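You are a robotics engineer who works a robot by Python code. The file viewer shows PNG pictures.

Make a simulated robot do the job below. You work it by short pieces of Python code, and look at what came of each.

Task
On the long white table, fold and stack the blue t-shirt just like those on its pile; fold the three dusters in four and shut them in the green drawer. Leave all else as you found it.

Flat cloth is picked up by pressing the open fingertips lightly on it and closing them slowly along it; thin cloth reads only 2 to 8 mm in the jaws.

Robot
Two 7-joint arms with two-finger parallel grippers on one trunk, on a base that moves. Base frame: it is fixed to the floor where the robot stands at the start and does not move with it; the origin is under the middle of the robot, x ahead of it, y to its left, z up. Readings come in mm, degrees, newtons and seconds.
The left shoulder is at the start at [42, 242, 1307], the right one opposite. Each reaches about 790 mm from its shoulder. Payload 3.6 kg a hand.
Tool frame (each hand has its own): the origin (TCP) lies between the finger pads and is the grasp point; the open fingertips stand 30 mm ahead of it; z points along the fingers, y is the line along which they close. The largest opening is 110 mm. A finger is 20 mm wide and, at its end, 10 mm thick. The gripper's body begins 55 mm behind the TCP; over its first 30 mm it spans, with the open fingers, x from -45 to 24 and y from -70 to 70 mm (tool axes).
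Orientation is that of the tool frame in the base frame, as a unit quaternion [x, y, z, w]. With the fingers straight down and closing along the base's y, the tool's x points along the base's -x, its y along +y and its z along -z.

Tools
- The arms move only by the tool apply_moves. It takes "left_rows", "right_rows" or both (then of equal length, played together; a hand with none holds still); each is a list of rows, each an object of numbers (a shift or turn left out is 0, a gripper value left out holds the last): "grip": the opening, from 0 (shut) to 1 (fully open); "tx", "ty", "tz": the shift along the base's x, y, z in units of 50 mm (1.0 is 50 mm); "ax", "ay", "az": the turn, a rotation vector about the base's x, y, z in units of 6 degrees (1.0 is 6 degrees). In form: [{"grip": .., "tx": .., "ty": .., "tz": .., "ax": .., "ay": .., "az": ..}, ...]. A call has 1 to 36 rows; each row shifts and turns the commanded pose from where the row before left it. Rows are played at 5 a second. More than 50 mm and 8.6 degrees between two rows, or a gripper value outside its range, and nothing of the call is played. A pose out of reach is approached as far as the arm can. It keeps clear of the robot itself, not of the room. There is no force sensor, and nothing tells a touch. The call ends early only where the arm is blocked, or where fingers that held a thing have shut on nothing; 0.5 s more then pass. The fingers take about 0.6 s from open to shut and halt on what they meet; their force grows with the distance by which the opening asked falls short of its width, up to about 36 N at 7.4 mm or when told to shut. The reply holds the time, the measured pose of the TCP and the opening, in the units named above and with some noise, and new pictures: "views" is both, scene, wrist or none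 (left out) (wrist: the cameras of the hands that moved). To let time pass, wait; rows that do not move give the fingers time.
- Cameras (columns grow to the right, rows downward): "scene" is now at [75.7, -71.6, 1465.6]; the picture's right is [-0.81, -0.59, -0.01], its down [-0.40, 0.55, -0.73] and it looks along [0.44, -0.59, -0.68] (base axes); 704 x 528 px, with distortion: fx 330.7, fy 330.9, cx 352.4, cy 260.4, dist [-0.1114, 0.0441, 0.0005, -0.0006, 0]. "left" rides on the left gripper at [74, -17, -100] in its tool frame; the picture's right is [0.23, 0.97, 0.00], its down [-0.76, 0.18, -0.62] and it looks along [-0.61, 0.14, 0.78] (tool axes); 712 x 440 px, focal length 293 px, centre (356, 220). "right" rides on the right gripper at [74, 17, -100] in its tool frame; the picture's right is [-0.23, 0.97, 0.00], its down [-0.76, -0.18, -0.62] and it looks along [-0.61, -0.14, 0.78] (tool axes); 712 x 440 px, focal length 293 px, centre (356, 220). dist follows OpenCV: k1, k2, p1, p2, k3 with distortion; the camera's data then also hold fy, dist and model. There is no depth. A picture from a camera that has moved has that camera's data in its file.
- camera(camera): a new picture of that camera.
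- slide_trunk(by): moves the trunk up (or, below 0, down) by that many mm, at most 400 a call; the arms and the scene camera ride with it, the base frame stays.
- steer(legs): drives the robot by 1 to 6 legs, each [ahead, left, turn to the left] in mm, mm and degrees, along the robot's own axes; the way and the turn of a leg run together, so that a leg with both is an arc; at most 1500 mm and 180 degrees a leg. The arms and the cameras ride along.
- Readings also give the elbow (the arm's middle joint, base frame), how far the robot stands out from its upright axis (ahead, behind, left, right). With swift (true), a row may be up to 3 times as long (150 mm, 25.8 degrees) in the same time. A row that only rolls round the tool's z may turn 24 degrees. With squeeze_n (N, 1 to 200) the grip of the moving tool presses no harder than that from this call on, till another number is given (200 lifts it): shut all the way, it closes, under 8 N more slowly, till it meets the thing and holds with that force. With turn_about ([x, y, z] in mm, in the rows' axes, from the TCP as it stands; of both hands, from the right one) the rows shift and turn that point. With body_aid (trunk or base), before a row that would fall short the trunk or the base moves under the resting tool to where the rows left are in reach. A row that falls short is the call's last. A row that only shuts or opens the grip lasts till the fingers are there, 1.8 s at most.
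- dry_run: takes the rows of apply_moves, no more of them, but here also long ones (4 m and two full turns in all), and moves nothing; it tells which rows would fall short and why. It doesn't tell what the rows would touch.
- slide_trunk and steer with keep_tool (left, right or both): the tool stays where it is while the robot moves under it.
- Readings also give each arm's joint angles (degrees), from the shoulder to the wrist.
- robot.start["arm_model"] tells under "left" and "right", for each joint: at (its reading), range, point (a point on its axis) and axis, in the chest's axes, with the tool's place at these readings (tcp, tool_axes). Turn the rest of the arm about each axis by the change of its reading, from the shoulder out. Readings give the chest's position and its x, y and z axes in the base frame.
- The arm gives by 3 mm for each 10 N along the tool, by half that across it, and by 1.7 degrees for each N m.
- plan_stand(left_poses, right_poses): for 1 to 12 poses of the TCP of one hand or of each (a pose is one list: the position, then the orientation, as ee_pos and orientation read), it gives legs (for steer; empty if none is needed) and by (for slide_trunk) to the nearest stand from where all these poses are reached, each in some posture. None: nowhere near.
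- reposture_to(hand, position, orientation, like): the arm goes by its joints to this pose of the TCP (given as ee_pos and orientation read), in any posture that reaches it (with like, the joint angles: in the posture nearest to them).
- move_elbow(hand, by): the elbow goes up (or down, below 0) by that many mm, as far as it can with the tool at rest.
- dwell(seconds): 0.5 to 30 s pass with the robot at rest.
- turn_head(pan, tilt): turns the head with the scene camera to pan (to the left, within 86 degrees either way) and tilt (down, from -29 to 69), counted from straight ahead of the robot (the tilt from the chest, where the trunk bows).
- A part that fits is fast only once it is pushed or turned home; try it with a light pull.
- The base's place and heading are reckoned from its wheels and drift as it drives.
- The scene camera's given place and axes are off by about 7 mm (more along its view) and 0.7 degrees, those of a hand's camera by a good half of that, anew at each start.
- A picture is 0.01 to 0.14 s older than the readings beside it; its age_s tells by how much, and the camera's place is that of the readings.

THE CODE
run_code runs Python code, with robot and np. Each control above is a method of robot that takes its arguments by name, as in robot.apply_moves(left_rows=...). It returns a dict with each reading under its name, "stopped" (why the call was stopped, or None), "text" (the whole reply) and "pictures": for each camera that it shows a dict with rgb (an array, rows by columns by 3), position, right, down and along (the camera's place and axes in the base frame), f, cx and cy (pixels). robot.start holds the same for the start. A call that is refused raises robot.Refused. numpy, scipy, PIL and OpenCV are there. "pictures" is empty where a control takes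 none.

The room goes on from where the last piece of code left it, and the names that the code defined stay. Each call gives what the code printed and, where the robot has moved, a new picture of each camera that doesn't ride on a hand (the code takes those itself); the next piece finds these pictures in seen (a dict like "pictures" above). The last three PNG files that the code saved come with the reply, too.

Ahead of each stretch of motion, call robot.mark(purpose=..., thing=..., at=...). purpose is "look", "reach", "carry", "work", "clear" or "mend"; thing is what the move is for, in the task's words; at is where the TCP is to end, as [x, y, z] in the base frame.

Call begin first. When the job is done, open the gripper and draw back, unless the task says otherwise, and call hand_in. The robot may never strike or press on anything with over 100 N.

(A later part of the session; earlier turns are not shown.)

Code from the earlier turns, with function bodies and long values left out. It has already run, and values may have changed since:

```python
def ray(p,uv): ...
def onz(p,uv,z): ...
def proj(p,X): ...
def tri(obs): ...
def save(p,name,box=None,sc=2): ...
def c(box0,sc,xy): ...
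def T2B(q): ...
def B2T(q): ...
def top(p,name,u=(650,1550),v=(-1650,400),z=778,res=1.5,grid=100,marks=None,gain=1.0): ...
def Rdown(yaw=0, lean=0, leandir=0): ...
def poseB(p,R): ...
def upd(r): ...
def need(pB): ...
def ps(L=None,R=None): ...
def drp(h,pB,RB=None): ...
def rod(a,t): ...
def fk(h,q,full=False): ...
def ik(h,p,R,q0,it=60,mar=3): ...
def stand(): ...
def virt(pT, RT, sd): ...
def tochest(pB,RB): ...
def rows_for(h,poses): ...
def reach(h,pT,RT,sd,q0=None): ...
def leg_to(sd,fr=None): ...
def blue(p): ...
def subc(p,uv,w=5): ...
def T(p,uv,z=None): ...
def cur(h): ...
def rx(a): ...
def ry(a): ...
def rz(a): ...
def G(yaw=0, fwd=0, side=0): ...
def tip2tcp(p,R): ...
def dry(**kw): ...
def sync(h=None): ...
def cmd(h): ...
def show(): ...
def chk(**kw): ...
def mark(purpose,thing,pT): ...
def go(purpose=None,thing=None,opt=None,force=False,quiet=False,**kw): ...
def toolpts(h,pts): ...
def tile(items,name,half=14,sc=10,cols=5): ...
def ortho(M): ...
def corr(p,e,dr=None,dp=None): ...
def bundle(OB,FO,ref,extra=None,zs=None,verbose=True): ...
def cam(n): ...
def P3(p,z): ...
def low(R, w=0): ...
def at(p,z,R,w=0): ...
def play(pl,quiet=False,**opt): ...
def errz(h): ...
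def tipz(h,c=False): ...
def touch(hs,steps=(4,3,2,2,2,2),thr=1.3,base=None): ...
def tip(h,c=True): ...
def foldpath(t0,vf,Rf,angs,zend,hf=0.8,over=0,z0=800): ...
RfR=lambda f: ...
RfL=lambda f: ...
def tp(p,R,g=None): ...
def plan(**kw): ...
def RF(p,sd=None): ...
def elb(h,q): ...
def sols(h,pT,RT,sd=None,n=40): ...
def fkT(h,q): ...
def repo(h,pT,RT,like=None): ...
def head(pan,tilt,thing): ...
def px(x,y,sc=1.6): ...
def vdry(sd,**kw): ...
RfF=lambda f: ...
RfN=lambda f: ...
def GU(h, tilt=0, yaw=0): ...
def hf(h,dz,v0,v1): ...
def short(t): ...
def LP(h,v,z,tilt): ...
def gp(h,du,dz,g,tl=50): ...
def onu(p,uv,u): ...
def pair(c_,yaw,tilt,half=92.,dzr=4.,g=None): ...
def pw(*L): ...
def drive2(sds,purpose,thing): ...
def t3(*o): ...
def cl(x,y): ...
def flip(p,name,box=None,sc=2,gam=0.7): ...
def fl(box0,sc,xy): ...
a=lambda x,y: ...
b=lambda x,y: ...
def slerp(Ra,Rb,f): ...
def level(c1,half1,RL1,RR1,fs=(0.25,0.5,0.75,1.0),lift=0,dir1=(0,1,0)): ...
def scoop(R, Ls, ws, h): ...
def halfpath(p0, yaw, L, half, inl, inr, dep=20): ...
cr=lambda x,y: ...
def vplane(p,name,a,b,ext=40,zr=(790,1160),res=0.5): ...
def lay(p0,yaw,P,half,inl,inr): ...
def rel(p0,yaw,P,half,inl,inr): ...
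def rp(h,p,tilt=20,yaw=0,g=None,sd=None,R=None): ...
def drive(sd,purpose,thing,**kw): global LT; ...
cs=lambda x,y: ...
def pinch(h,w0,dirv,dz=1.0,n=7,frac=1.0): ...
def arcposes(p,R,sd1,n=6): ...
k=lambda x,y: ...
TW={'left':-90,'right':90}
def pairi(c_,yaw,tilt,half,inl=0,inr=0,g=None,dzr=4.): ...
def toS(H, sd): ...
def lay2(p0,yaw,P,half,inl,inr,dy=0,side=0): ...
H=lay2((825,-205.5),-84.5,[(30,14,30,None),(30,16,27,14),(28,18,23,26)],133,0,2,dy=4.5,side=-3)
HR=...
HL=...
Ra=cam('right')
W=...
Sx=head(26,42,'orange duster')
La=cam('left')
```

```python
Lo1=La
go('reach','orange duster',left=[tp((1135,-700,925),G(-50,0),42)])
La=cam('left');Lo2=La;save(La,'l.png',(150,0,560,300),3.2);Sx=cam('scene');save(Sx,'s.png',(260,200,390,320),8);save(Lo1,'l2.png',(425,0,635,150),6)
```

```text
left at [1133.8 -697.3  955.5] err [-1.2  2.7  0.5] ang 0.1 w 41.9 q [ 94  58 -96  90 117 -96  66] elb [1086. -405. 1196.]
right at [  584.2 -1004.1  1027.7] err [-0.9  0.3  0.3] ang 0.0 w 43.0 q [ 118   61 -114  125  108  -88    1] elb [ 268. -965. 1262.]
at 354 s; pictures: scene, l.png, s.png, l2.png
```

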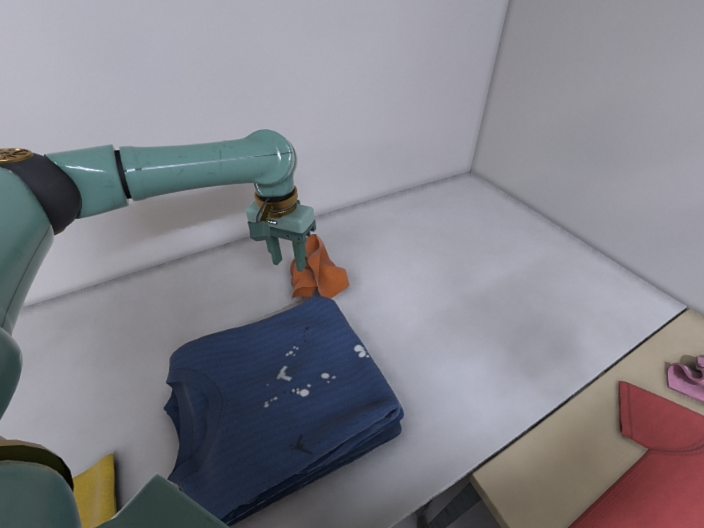

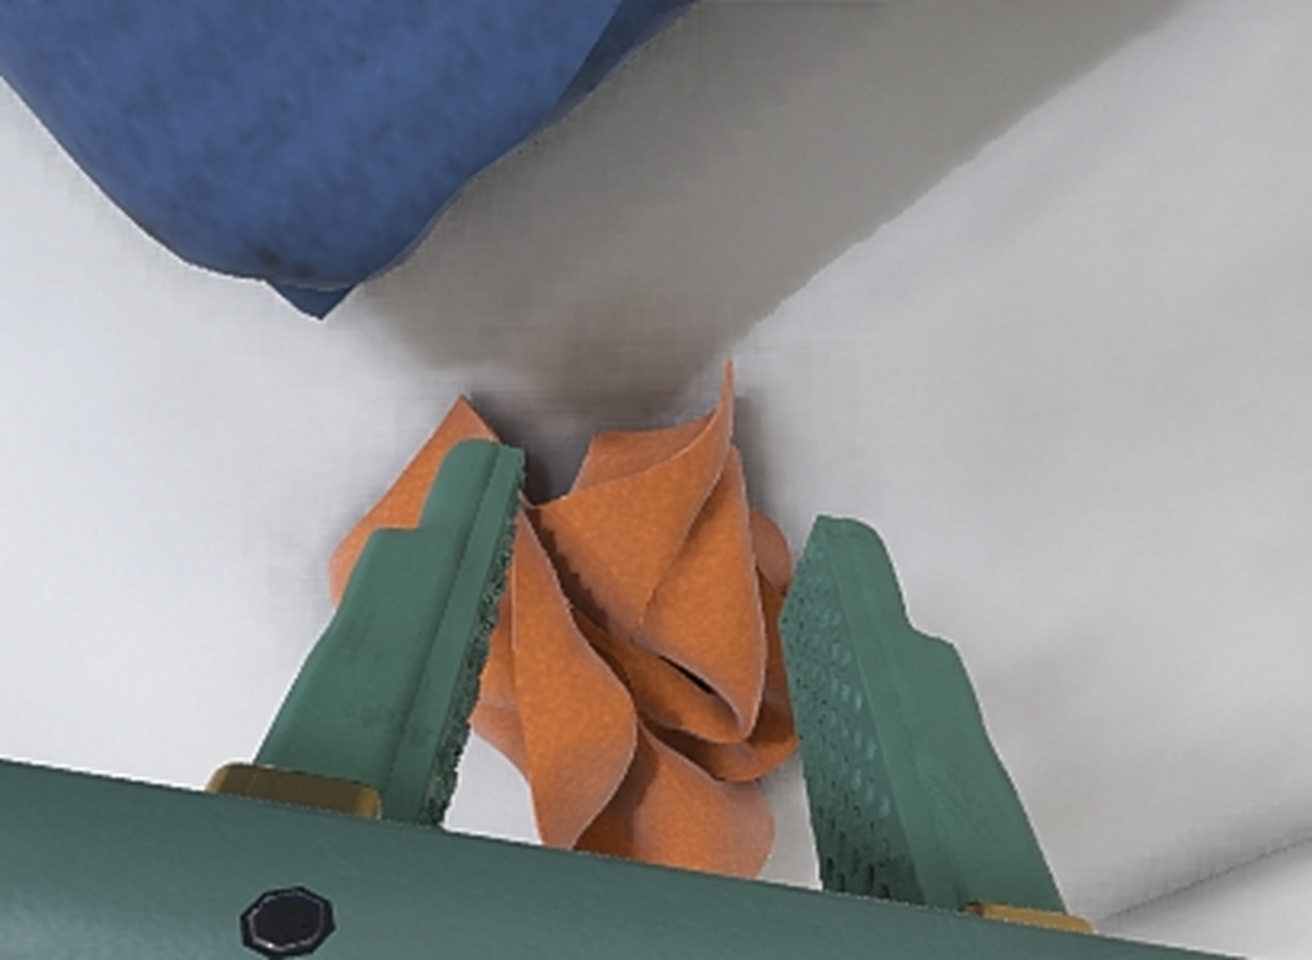

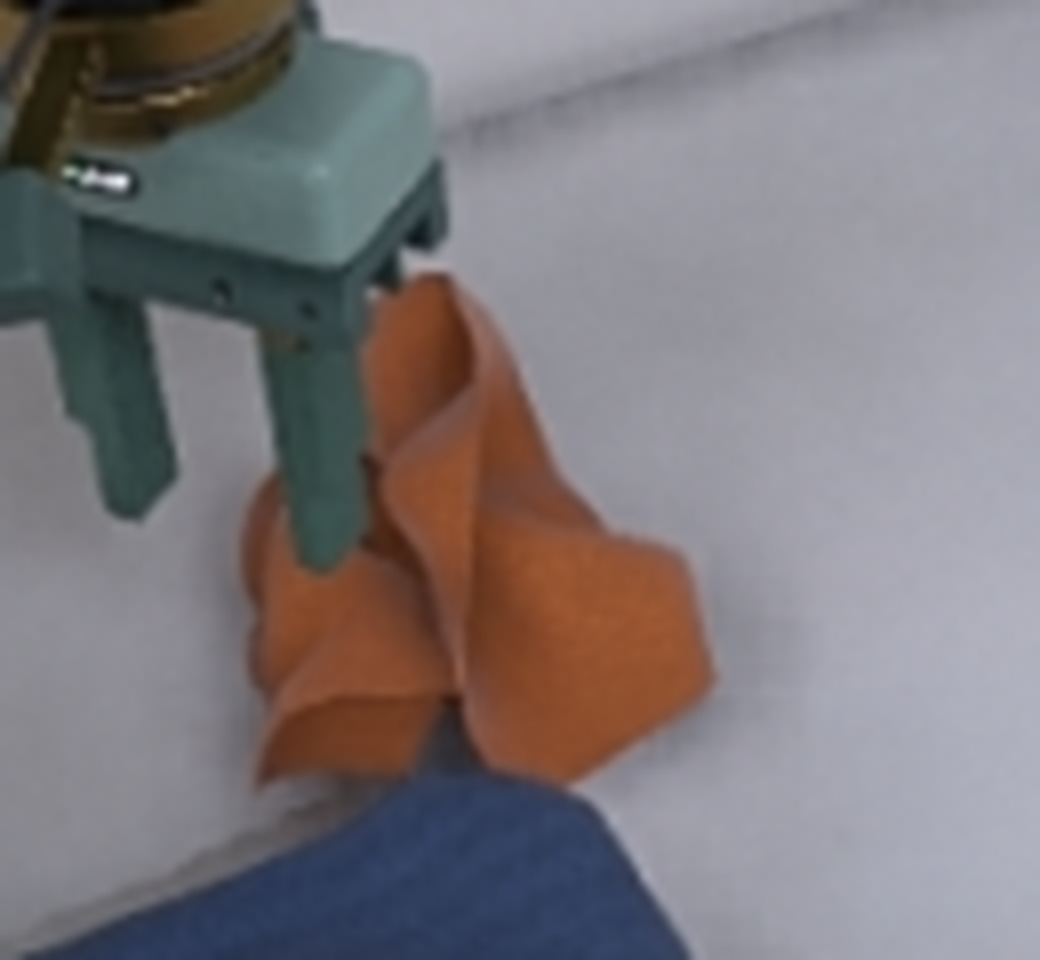

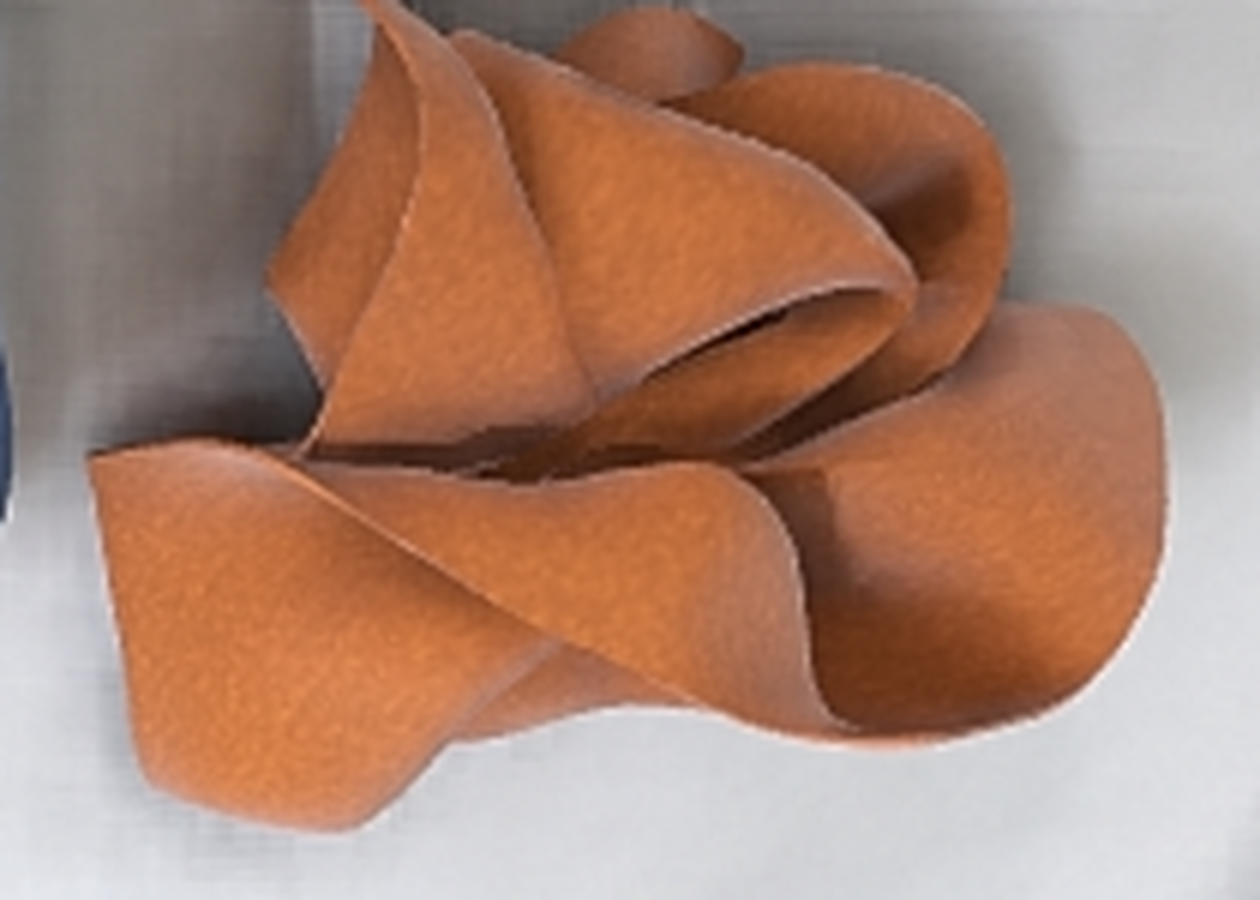

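```python
a=lambda x,y:c((425,0),6,(x,y));b=lambda x,y:c((150,0),3.2,(x,y));s=lambda x,y:c((260,200),8,(x,y))
print('O1',t3((Lo2,b(731,360)),(Sx,s(256,790))))
print('O1 low kink',t3((Lo2,b(594,434)),(Lo1,a(268,285)),(Sx,s(408,772))))
print('O1 up end',t3((Lo2,b(535,507)),(Lo1,a(312,445)),(Sx,s(455,695))))
print('O2',t3((Lo2,b(465,397)),(Lo1,a(90,458))))
print('O2 fold',t3((Lo2,b(331,562)),(Lo1,a(150,782)),(Sx,s(715,682))))
def epi(p1,uv1,p2,zs,box,sc):
    out=[]
    for z in zs:
        X=T(p1,uv1,z);out.append((z,X[:2].round().tolist(),np.round((proj(p2,T2B(X))[0]+.5-box)*sc).tolist()))
    return out
for uv in[(722,420),(690,452),(620,483)]: print(uv,epi(Lo2,b(*uv),Sx,(810,825,840,855),np.array([260,200]),8))
for uv in[(210,440),(330,490),(560,640)]: print(uv,epi(Lo1,a(*uv),Sx,(810,825,840,855,870),np.array([260,200]),8))
top(Lo2,'t.png',u=(1060,1300),v=(-880,-660),z=800,res=0.25,grid=20);
```

```text
O1 (array([1154., -692.,  809.]), [2.1, 2.1])
O1 low kink (array([1152., -737.,  797.]), [2.8, 2.9, 0.8])
O1 up end (array([1150., -755.,  823.]), [2.0, 2.9, 1.1])
O2 (array([1119., -756.,  806.]), [2.7, 2.7])
O2 fold (array([1134., -826.,  804.]), [4.0, 2.5, 1.5])
(722, 420) [(810, [1165.0, -701.0], [264.0, 753.0]), (825, [1160.0, -698.0], [254.0, 733.0]), (840, [1154.0, -695.0], [243.0, 713.0]), (855, [1149.0, -693.0], [233.0, 691.0])]
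(690, 452) [(810, [1167.0, -713.0], [301.0, 733.0]), (825, [1162.0, -709.0], [290.0, 714.0]), (840, [1156.0, -706.0], [278.0, 695.0]), (855, [1151.0, -702.0], [265.0, 674.0])]
(620, 483) [(810, [1163.0, -734.0], [375.0, 717.0]), (825, [1158.0, -729.0], [361.0, 699.0]), (840, [1153.0, -724.0], [346.0, 681.0]), (855, [1147.0, -719.0], [330.0, 661.0])]
(210, 440) [(810, [1139.0, -759.0], [489.0, 743.0]), (825, [1132.0, -751.0], [470.0, 732.0]), (840, [1126.0, -744.0], [451.0, 720.0]), (855, [1119.0, -737.0], [430.0, 708.0]), (870, [1112.0, -730.0], [409.0, 695.0])]
(330, 490) [(810, [1162.0, -773.0], [503.0, 672.0]), (825, [1154.0, -765.0], [485.0, 663.0]), (840, [1147.0, -757.0], [465.0, 653.0]), (855, [1139.0, -749.0], [445.0, 643.0]), (870, [1131.0, -741.0], [423.0, 632.0])]
(560, 640) [(810, [1214.0, -816.0], [562.0, 515.0]), (825, [1204.0, -806.0], [543.0, 510.0]), (840, [1194.0, -796.0], [523.0, 505.0]), (855, [1184.0, -786.0], [502.0, 500.0]), (870, [1173.0, -776.0], [480.0, 494.0])]
at 354 s; pictures: t.png
```

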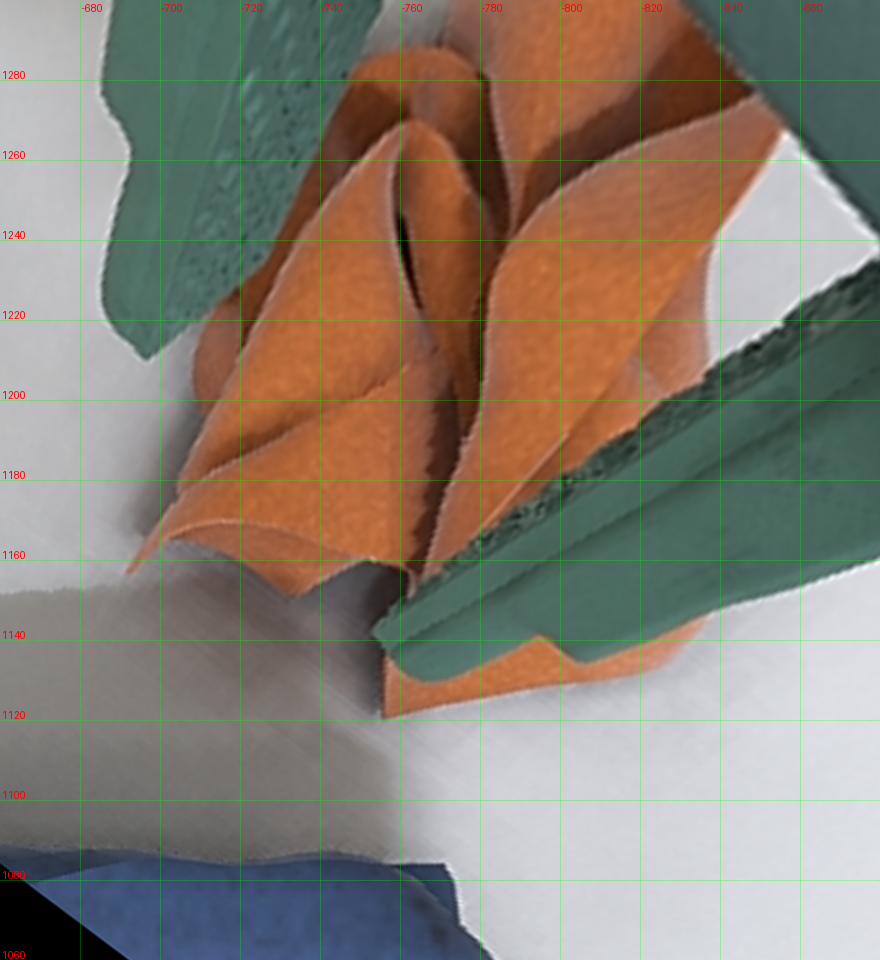

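```python
R1=G(-42,18);dv=np.array([np.cos(np.radians(-42)),np.sin(np.radians(-42))])
O1=np.array([1156,-692.])
go('reach','orange duster: near-left corner',left=[(at(O1-24*dv,860,R1),R1,30),(at(O1-22*dv,806,R1),R1,28)],step=25)
La=cam('left');save(La,'l.png',(200,20,520,280),3.5);Sx=cam('scene');save(Sx,'s.png',(260,200,390,320),8)
```

```text
left at [1131.3 -668.5  838.4] err [-1.4  2.6  0.8] ang 0.2 w 27.9 q [  78   64 -100  101   74  -64   80] elb [1079. -361. 1151.]
right at [  584.2 -1004.1  1027.8] err [-0.9  0.3  0.4] ang 0.0 w 43.0 q [ 118   61 -114  125  108  -88    1] elb [ 268. -965. 1262.]
at 356 s; pictures: scene, l.png, s.png
```

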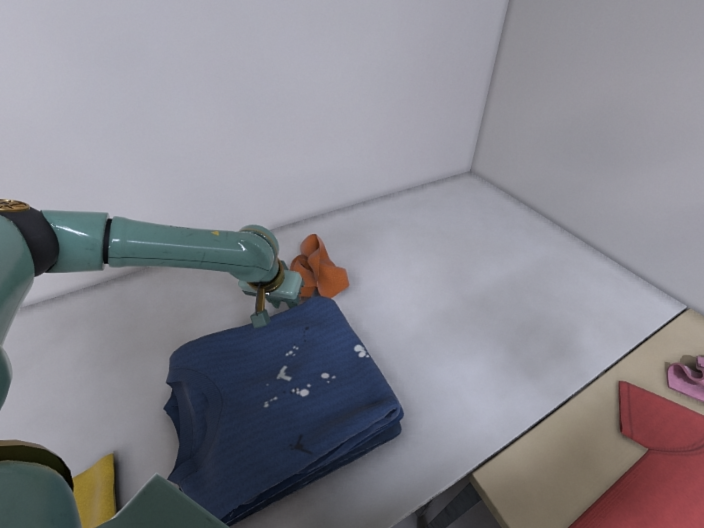

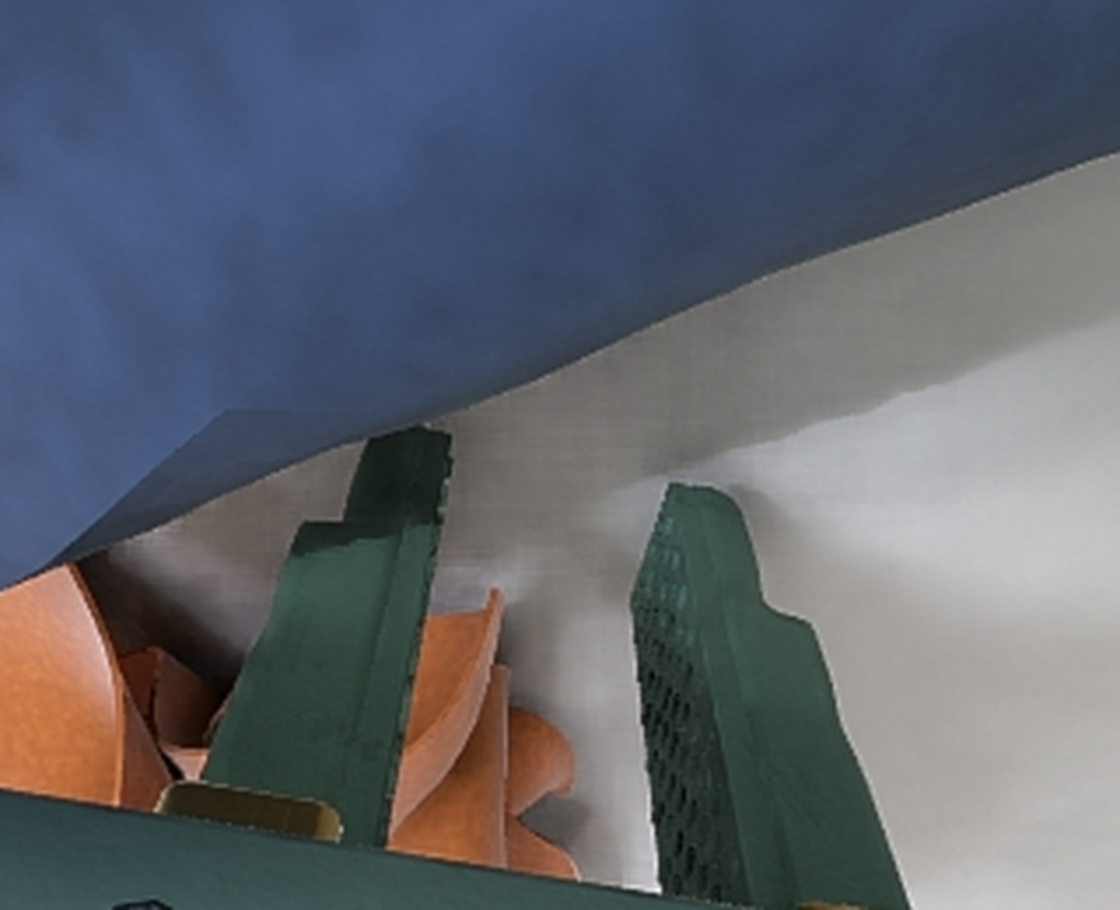

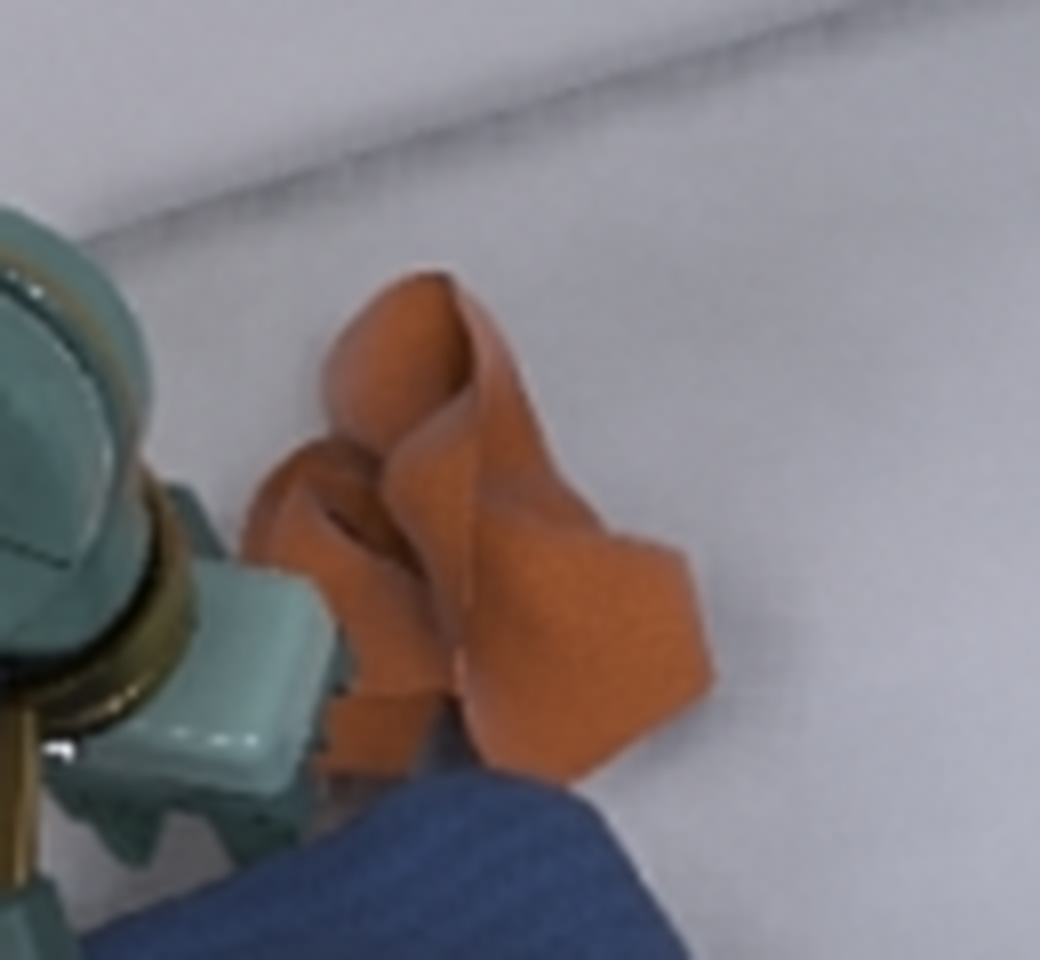

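```python
k=lambda x,y:c((200,20),3.5,(x,y))
for nm,o in dict(O1=[(La,k(497,590)),(Lo2,b(731,360))],O1s=[(La,k(497,590)),(Lo2,b(731,360)),(Sx,s(256,790))],lobeb=[(La,k(503,664)),(Lo2,b(735,447))],lobeb2=[(La,k(503,664)),(Lo1,a(462,32))],O1r=[(La,k(497,590)),(Sx,s(256,790))]).items():
    X,e=t3(*o);print(nm,X,e,'tool rel tip',np.round(R1.inv().apply(X-tip('left',False))))
print(tip('left',False))
```

```text
O1 [1154. -692.  805.] [1.5, 1.5] tool rel tip [-21.  -2.  12.]
O1s [1155. -693.  806.] [1.7, 2.2, 2.5] tool rel tip [-22.  -2.  11.]
lobeb [1176. -705.  801.] [1.3, 1.3] tool rel tip [-43.   3.  23.]
lobeb2 [1182. -711.  795.] [0.1, 0.1] tool rel tip [-49.   2.  32.]
O1r [1158. -696.  802.] [1.5, 1.5] tool rel tip [-25.  -3.  16.]
[1138.3 -674.6  809.9]
at 356 s; pictures: none, as the robot has not moved
```

```python
R1=G(-42,14);n=np.array([-dv[1],dv[0]])
t0=tip('left')[:2]+35.5*dv-2*n
go(left=[(at(t0,800,R1),R1,26)],step=13,quiet=True)
go(left=[(at(t0,800,R1),R1,12),(at(t0,800,R1),R1,0),(at(t0,800,R1),R1,0)],nmin=3)
La=cam('left');save(La,'l.png',(200,20,520,280),3)
go('carry','orange duster: draw it out of its heap',left=[(at(t0+[0,25],835,R1),R1,None)],step=15)
La=cam('left');save(La,'l2.png',(200,20,520,280),3)
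```

```text
left at [1157.5 -695.8  832.6] err [-1.8  1.8  1.1] ang 0.3 w 1.9 q [ 78  57 -99  88  86 -66  70] elb [1080. -398. 1144.]
right at [  584.2 -1004.2  1027.7] err [-0.9  0.2  0.3] ang 0.0 w 43.0 q [ 118   61 -114  125  108  -88    1] elb [ 268. -965. 1262.]
left at [1158.2 -670.6  867.6] err [-1.1  2.   1.1] ang 0.4 w 1.9 q [ 81  64 -98  96  88 -70  71] elb [1081. -365. 1162.]
right at [  584.2 -1004.3  1027.6] err [-0.9  0.1  0.2] ang 0.0 w 43.0 q [ 118   61 -114  125  108  -88    1] elb [ 268. -965. 1262.]
at 360 s; pictures: scene, l.png, l2.png
```

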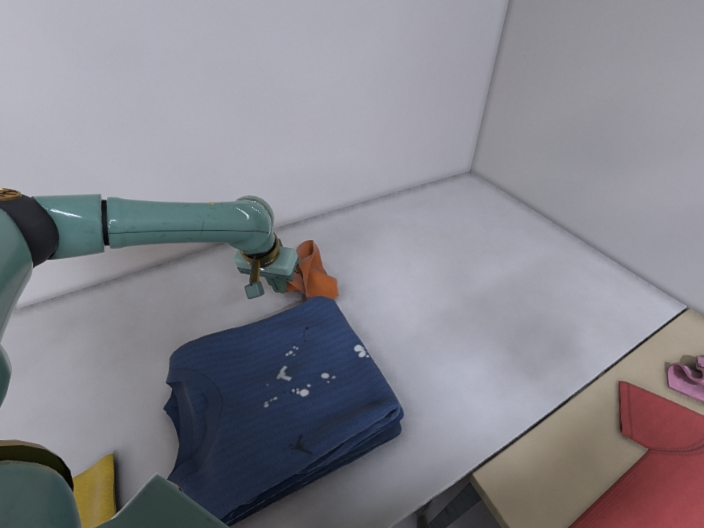

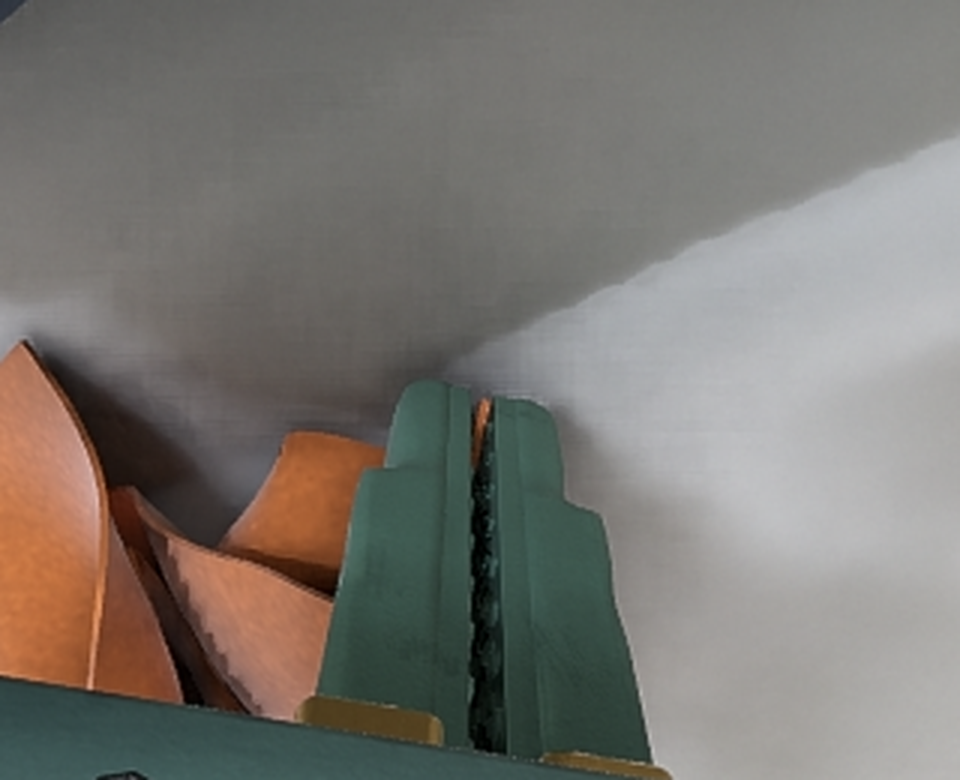

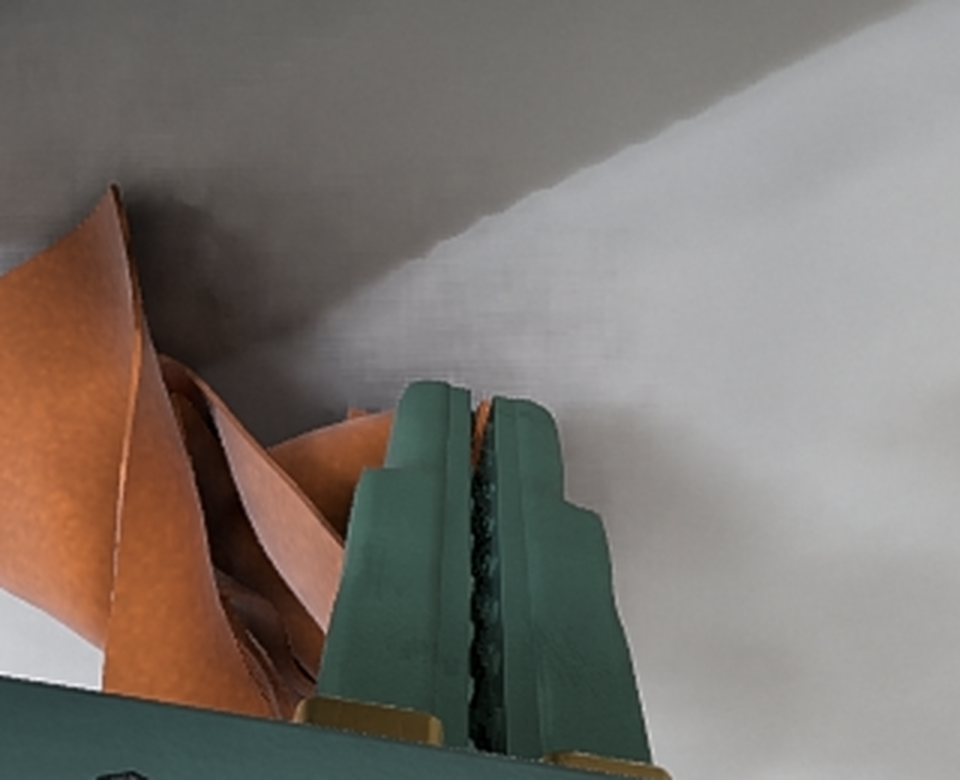

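```python
R1b=G(-55,10)
go(left=[tp((1190,-650,910),G(-48,12)),tp((1205,-620,1000),R1b)],step=28)
Sx=cam('scene');save(Sx,'s.png',(220,150,400,330),6);La=cam('left');save(La,'l.png',None,1.6)
```

```text
left at [1200.7 -613.6 1030.9] err [-1.3  2.2  1.4] ang 0.1 w 1.9 q [ 99  76 -91  97 117 -97  50] elb [1074. -305. 1214.]
right at [  584.2 -1004.2  1027.6] err [-0.9  0.2  0.2] ang 0.0 w 43.0 q [ 118   61 -114  125  108  -88    1] elb [ 268. -965. 1263.]
at 363 s; pictures: scene, s.png, l.png
```

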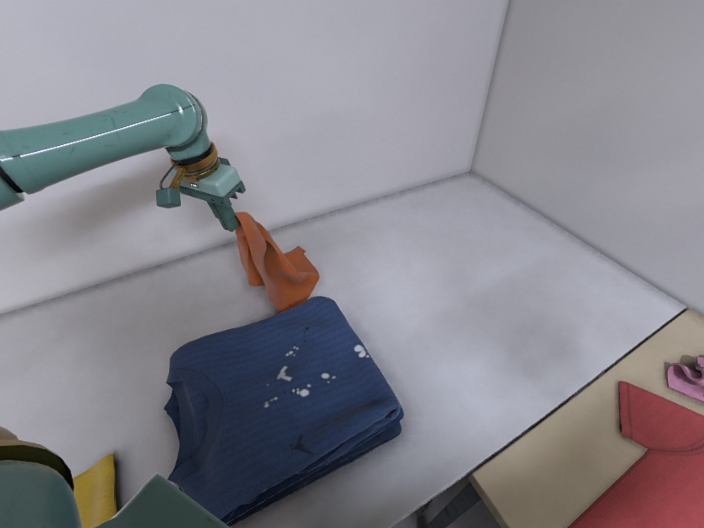

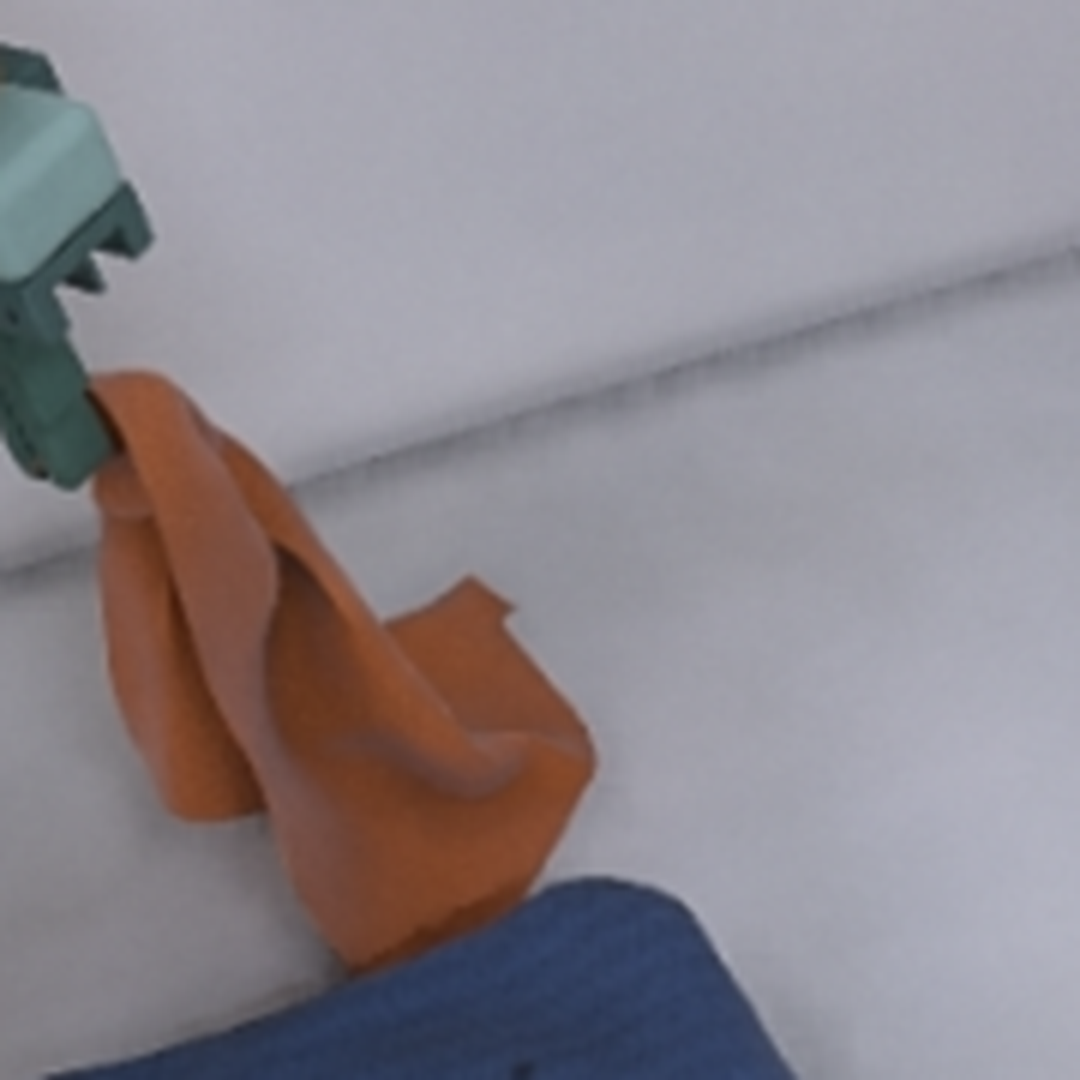

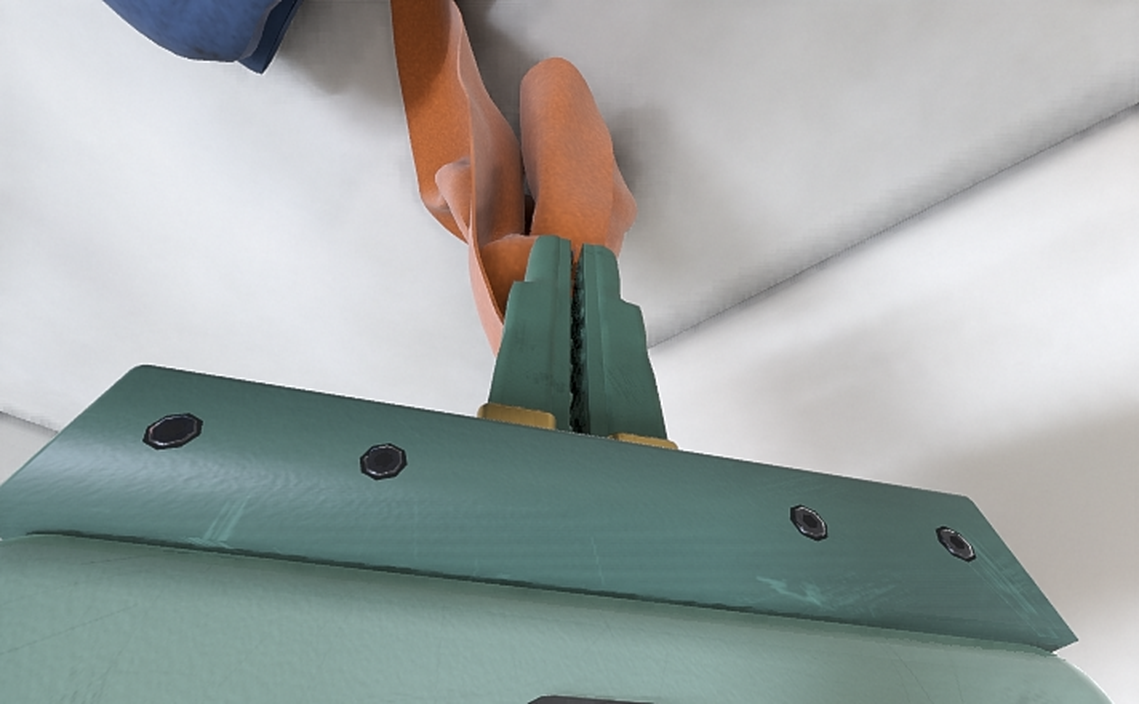

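```python
s=lambda x,y:c((220,150),6,(x,y))
print(T(Sx,s(352,972),801),T(Sx,s(595,760),803))
for sd in[(558,-478,-10),(560,-475,-5),(562,-470,0)]:
  for t_,tl in(((1195,-590,1000),24),((1185,-560,1000),26)):
    R_=rz(-30)*ry(-tl)*rz(30)*G(-90);p_=tp(t_,R_)[0]
    print(sd,t_,chk(left=[(p_,R_,None)]+arcposes(p_,R_,sd))[0][:130],'|',vdry(sd,right=[tp((1120,-690,900),GU('right',0,-20)),tp((1135,-660,800),GU('right',0,-20))])[:100])
```

```text
[1139.1 -656.4  801. ] [1195.1 -777.5  803. ]
(558, -478, -10) (1195, -590, 1000) every row is in reach | every row is in reach
(558, -478, -10) (1185, -560, 1000) every row is in reach | every row is in reach
(560, -475, -5) (1195, -590, 1000) every row is in reach | every row is in reach
(560, -475, -5) (1185, -560, 1000) every row is in reach | every row is in reach
(562, -470, 0) (1195, -590, 1000) every row is in reach | every row is in reach
(562, -470, 0) (1185, -560, 1000) every row is in reach | every row is in reach
at 364 s; pictures: scene
```

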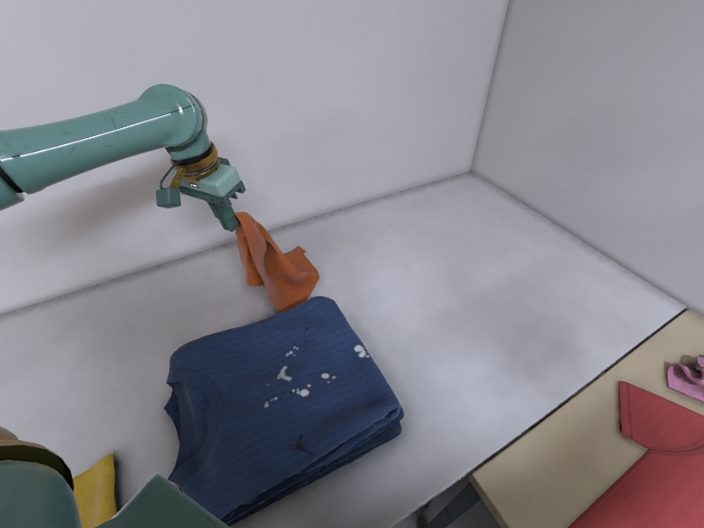

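```python
R_=rz(-25)*ry(-27)*rz(25)*G(-92)
W=[tp((1195,-580,1090),rz(-25)*ry(-20)*rz(25)*G(-75)),tp((1175,-535,1195),R_)]
print(chk(left=W+arcposes(W[-1][0],R_,(560,-475,-8))))
go('carry','orange duster: lift it by one corner',left=W,step=30)
Sx=cam('scene');save(Sx,'s.png',(130,70,370,330),4.2);La=cam('left');save(La,'l.png',None,1.6)
```

```text
('every row is in reach', 20)
left at [1161.8 -527.4 1223.3] err [-0.9  1.8  1.6] ang 0.1 w 1.9 q [ 118   88  -74  117  136 -137   37] elb [1045. -240. 1232.]
right at [  584.3 -1004.3  1027.6] err [-0.8  0.1  0.2] ang 0.0 w 43.0 q [ 118   61 -114  125  108  -88    1] elb [ 268. -965. 1263.]
at 367 s; pictures: scene, s.png, l.png
```

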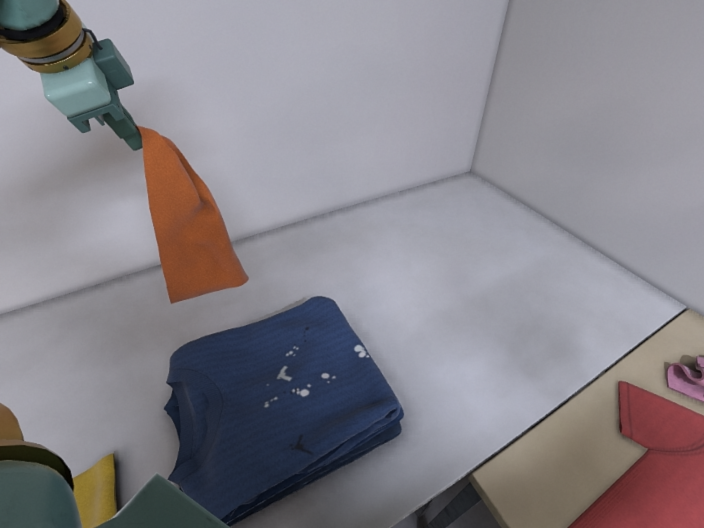

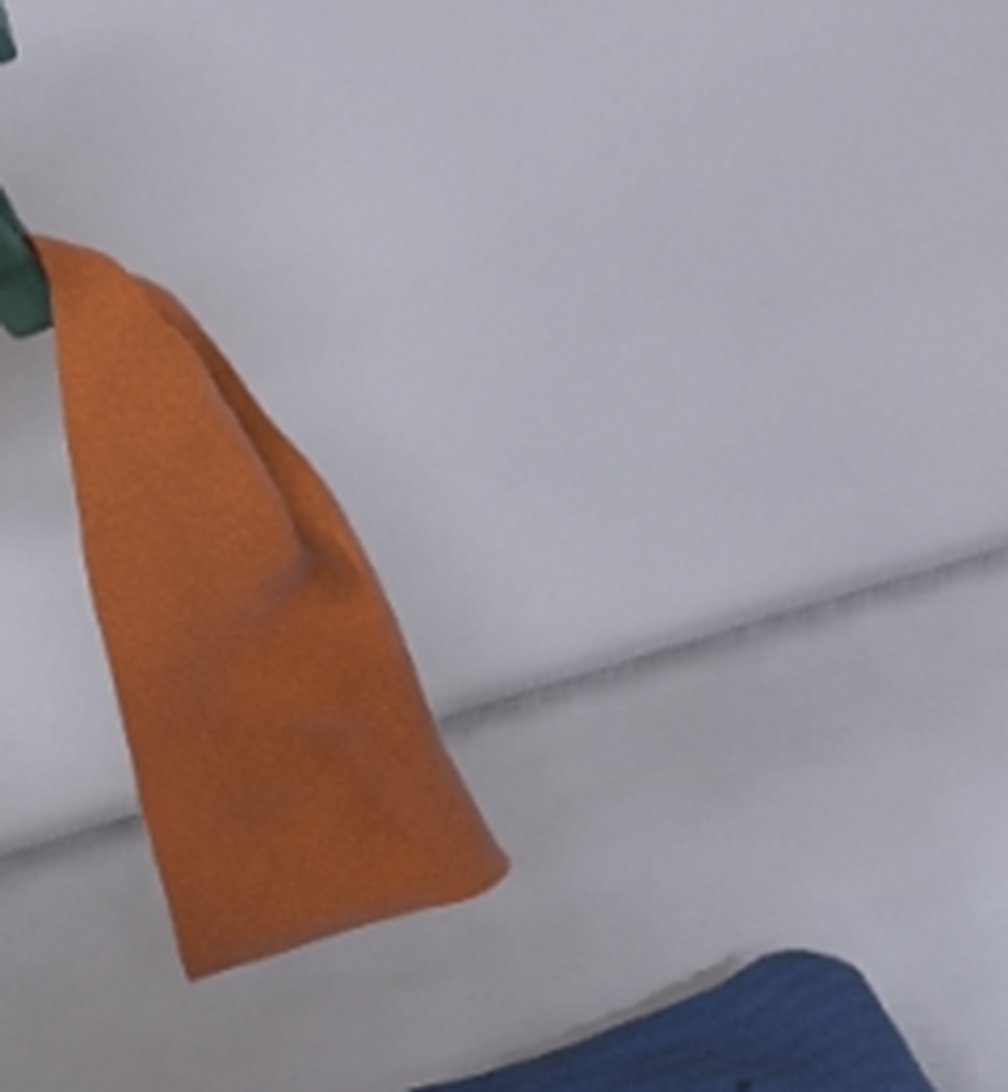

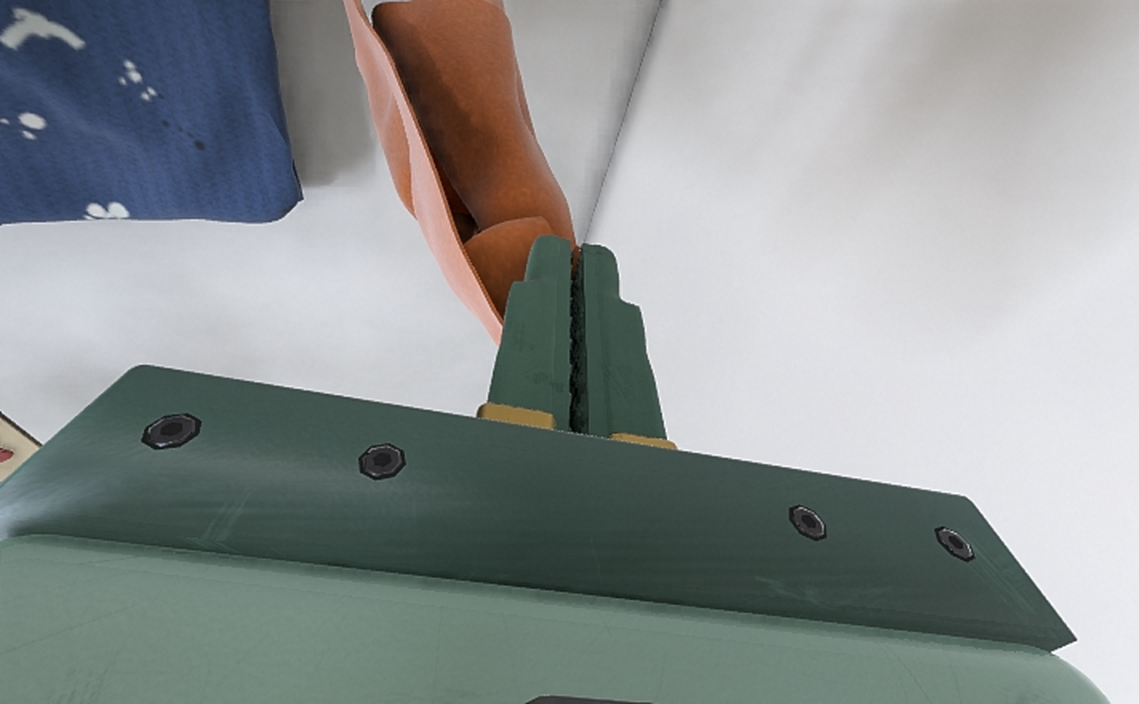

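```python
go('carry','orange duster: to the open table',left=[tp((1180,-500,1240),rz(-15)*ry(-29)*rz(15)*G(-85))],step=25,quiet=True)
Sx=drive((505,-440,8),'carry','orange duster: to the open table');show()
s_=stand()
for yw in(55,45,35):
    W=[rp('left',(470,340,1240),R=rz(20)*ry(-24)*rz(-20)*G(0)),rp('left',(510,170,1238),R=ry(-22)*G(yw))]
    print(yw,chk(left=W))
```

```text
['stands out: [490.0, 320.0, 600.0, 580.0]'] None stand [ 504.2 -446.4    7.9]
left at [ 803.6  104.3 1269.6] err [0. 0. 0.] ang 0.0 w 1.9 q [ 124   86  -73  111  146 -155   52] elb [ 534.  118. 1240.]
right at [ 981.  -647.5 1028.5] err [0. 0. 0.] ang 0.0 w 43.0 q [ 117   58 -114  123  108  -87    0] elb [ 811. -898. 1265.]
55 ('every row is in reach', 14)
45 ('every row is in reach', 13)
35 ('every row is in reach', 11)
at 377 s; pictures: scene
```

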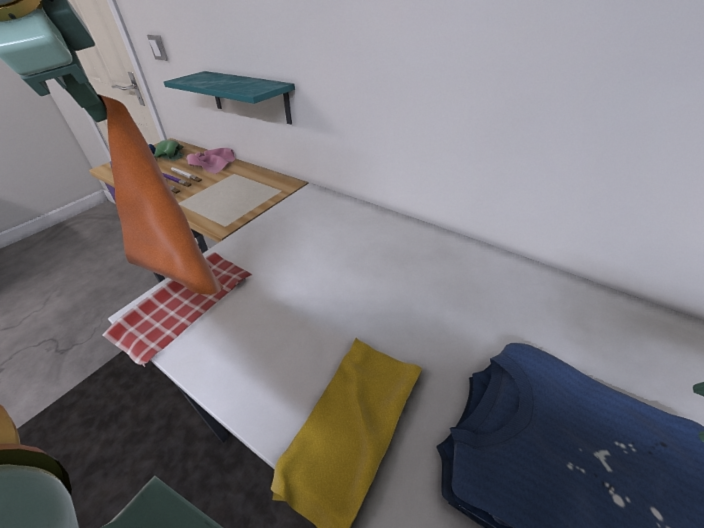

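```python
WL=[rp('left',(470,340,1240),R=rz(20)*ry(-24)*rz(-20)*G(5)),rp('left',(520,170,1238),R=ry(-22)*G(48))]
WR=[rp('right',(440,-200,1000),R=rz(-15)*rx(35)*GU('right',10),g=40),rp('right',(400,-70,985),R=rz(-30)*rx(66)*GU('right'),g=40)]
print(chk(left=WL,right=WR))
go('reach','orange duster: second corner',left=WL,right=WR,step=35)
Sx=head(12,40,'orange duster');save(Sx,'s.png',None,1.6);Ra=cam('right');flip(Ra,'r.png',None,1.8,0.9);La=cam('left');save(La,'l.png',None,1.4)
```

```text
('every row is in reach', 13)
left at [ 987.9 -207.  1264.5] err [ 3.1  1.1 -1.3] ang 0.3 w 1.9 q [ 133   37  -98   96  137 -109  141] elb [ 727.   -0. 1365.]
right at [ 901.4 -484.5  996.7] err [ 1.7  1.6 -0.5] ang 0.4 w 40.0 q [ 66  62 -87 136  32 -27  47] elb [ 779. -914. 1123.]
at 388 s; pictures: scene, s.png, r.png, l.png
```

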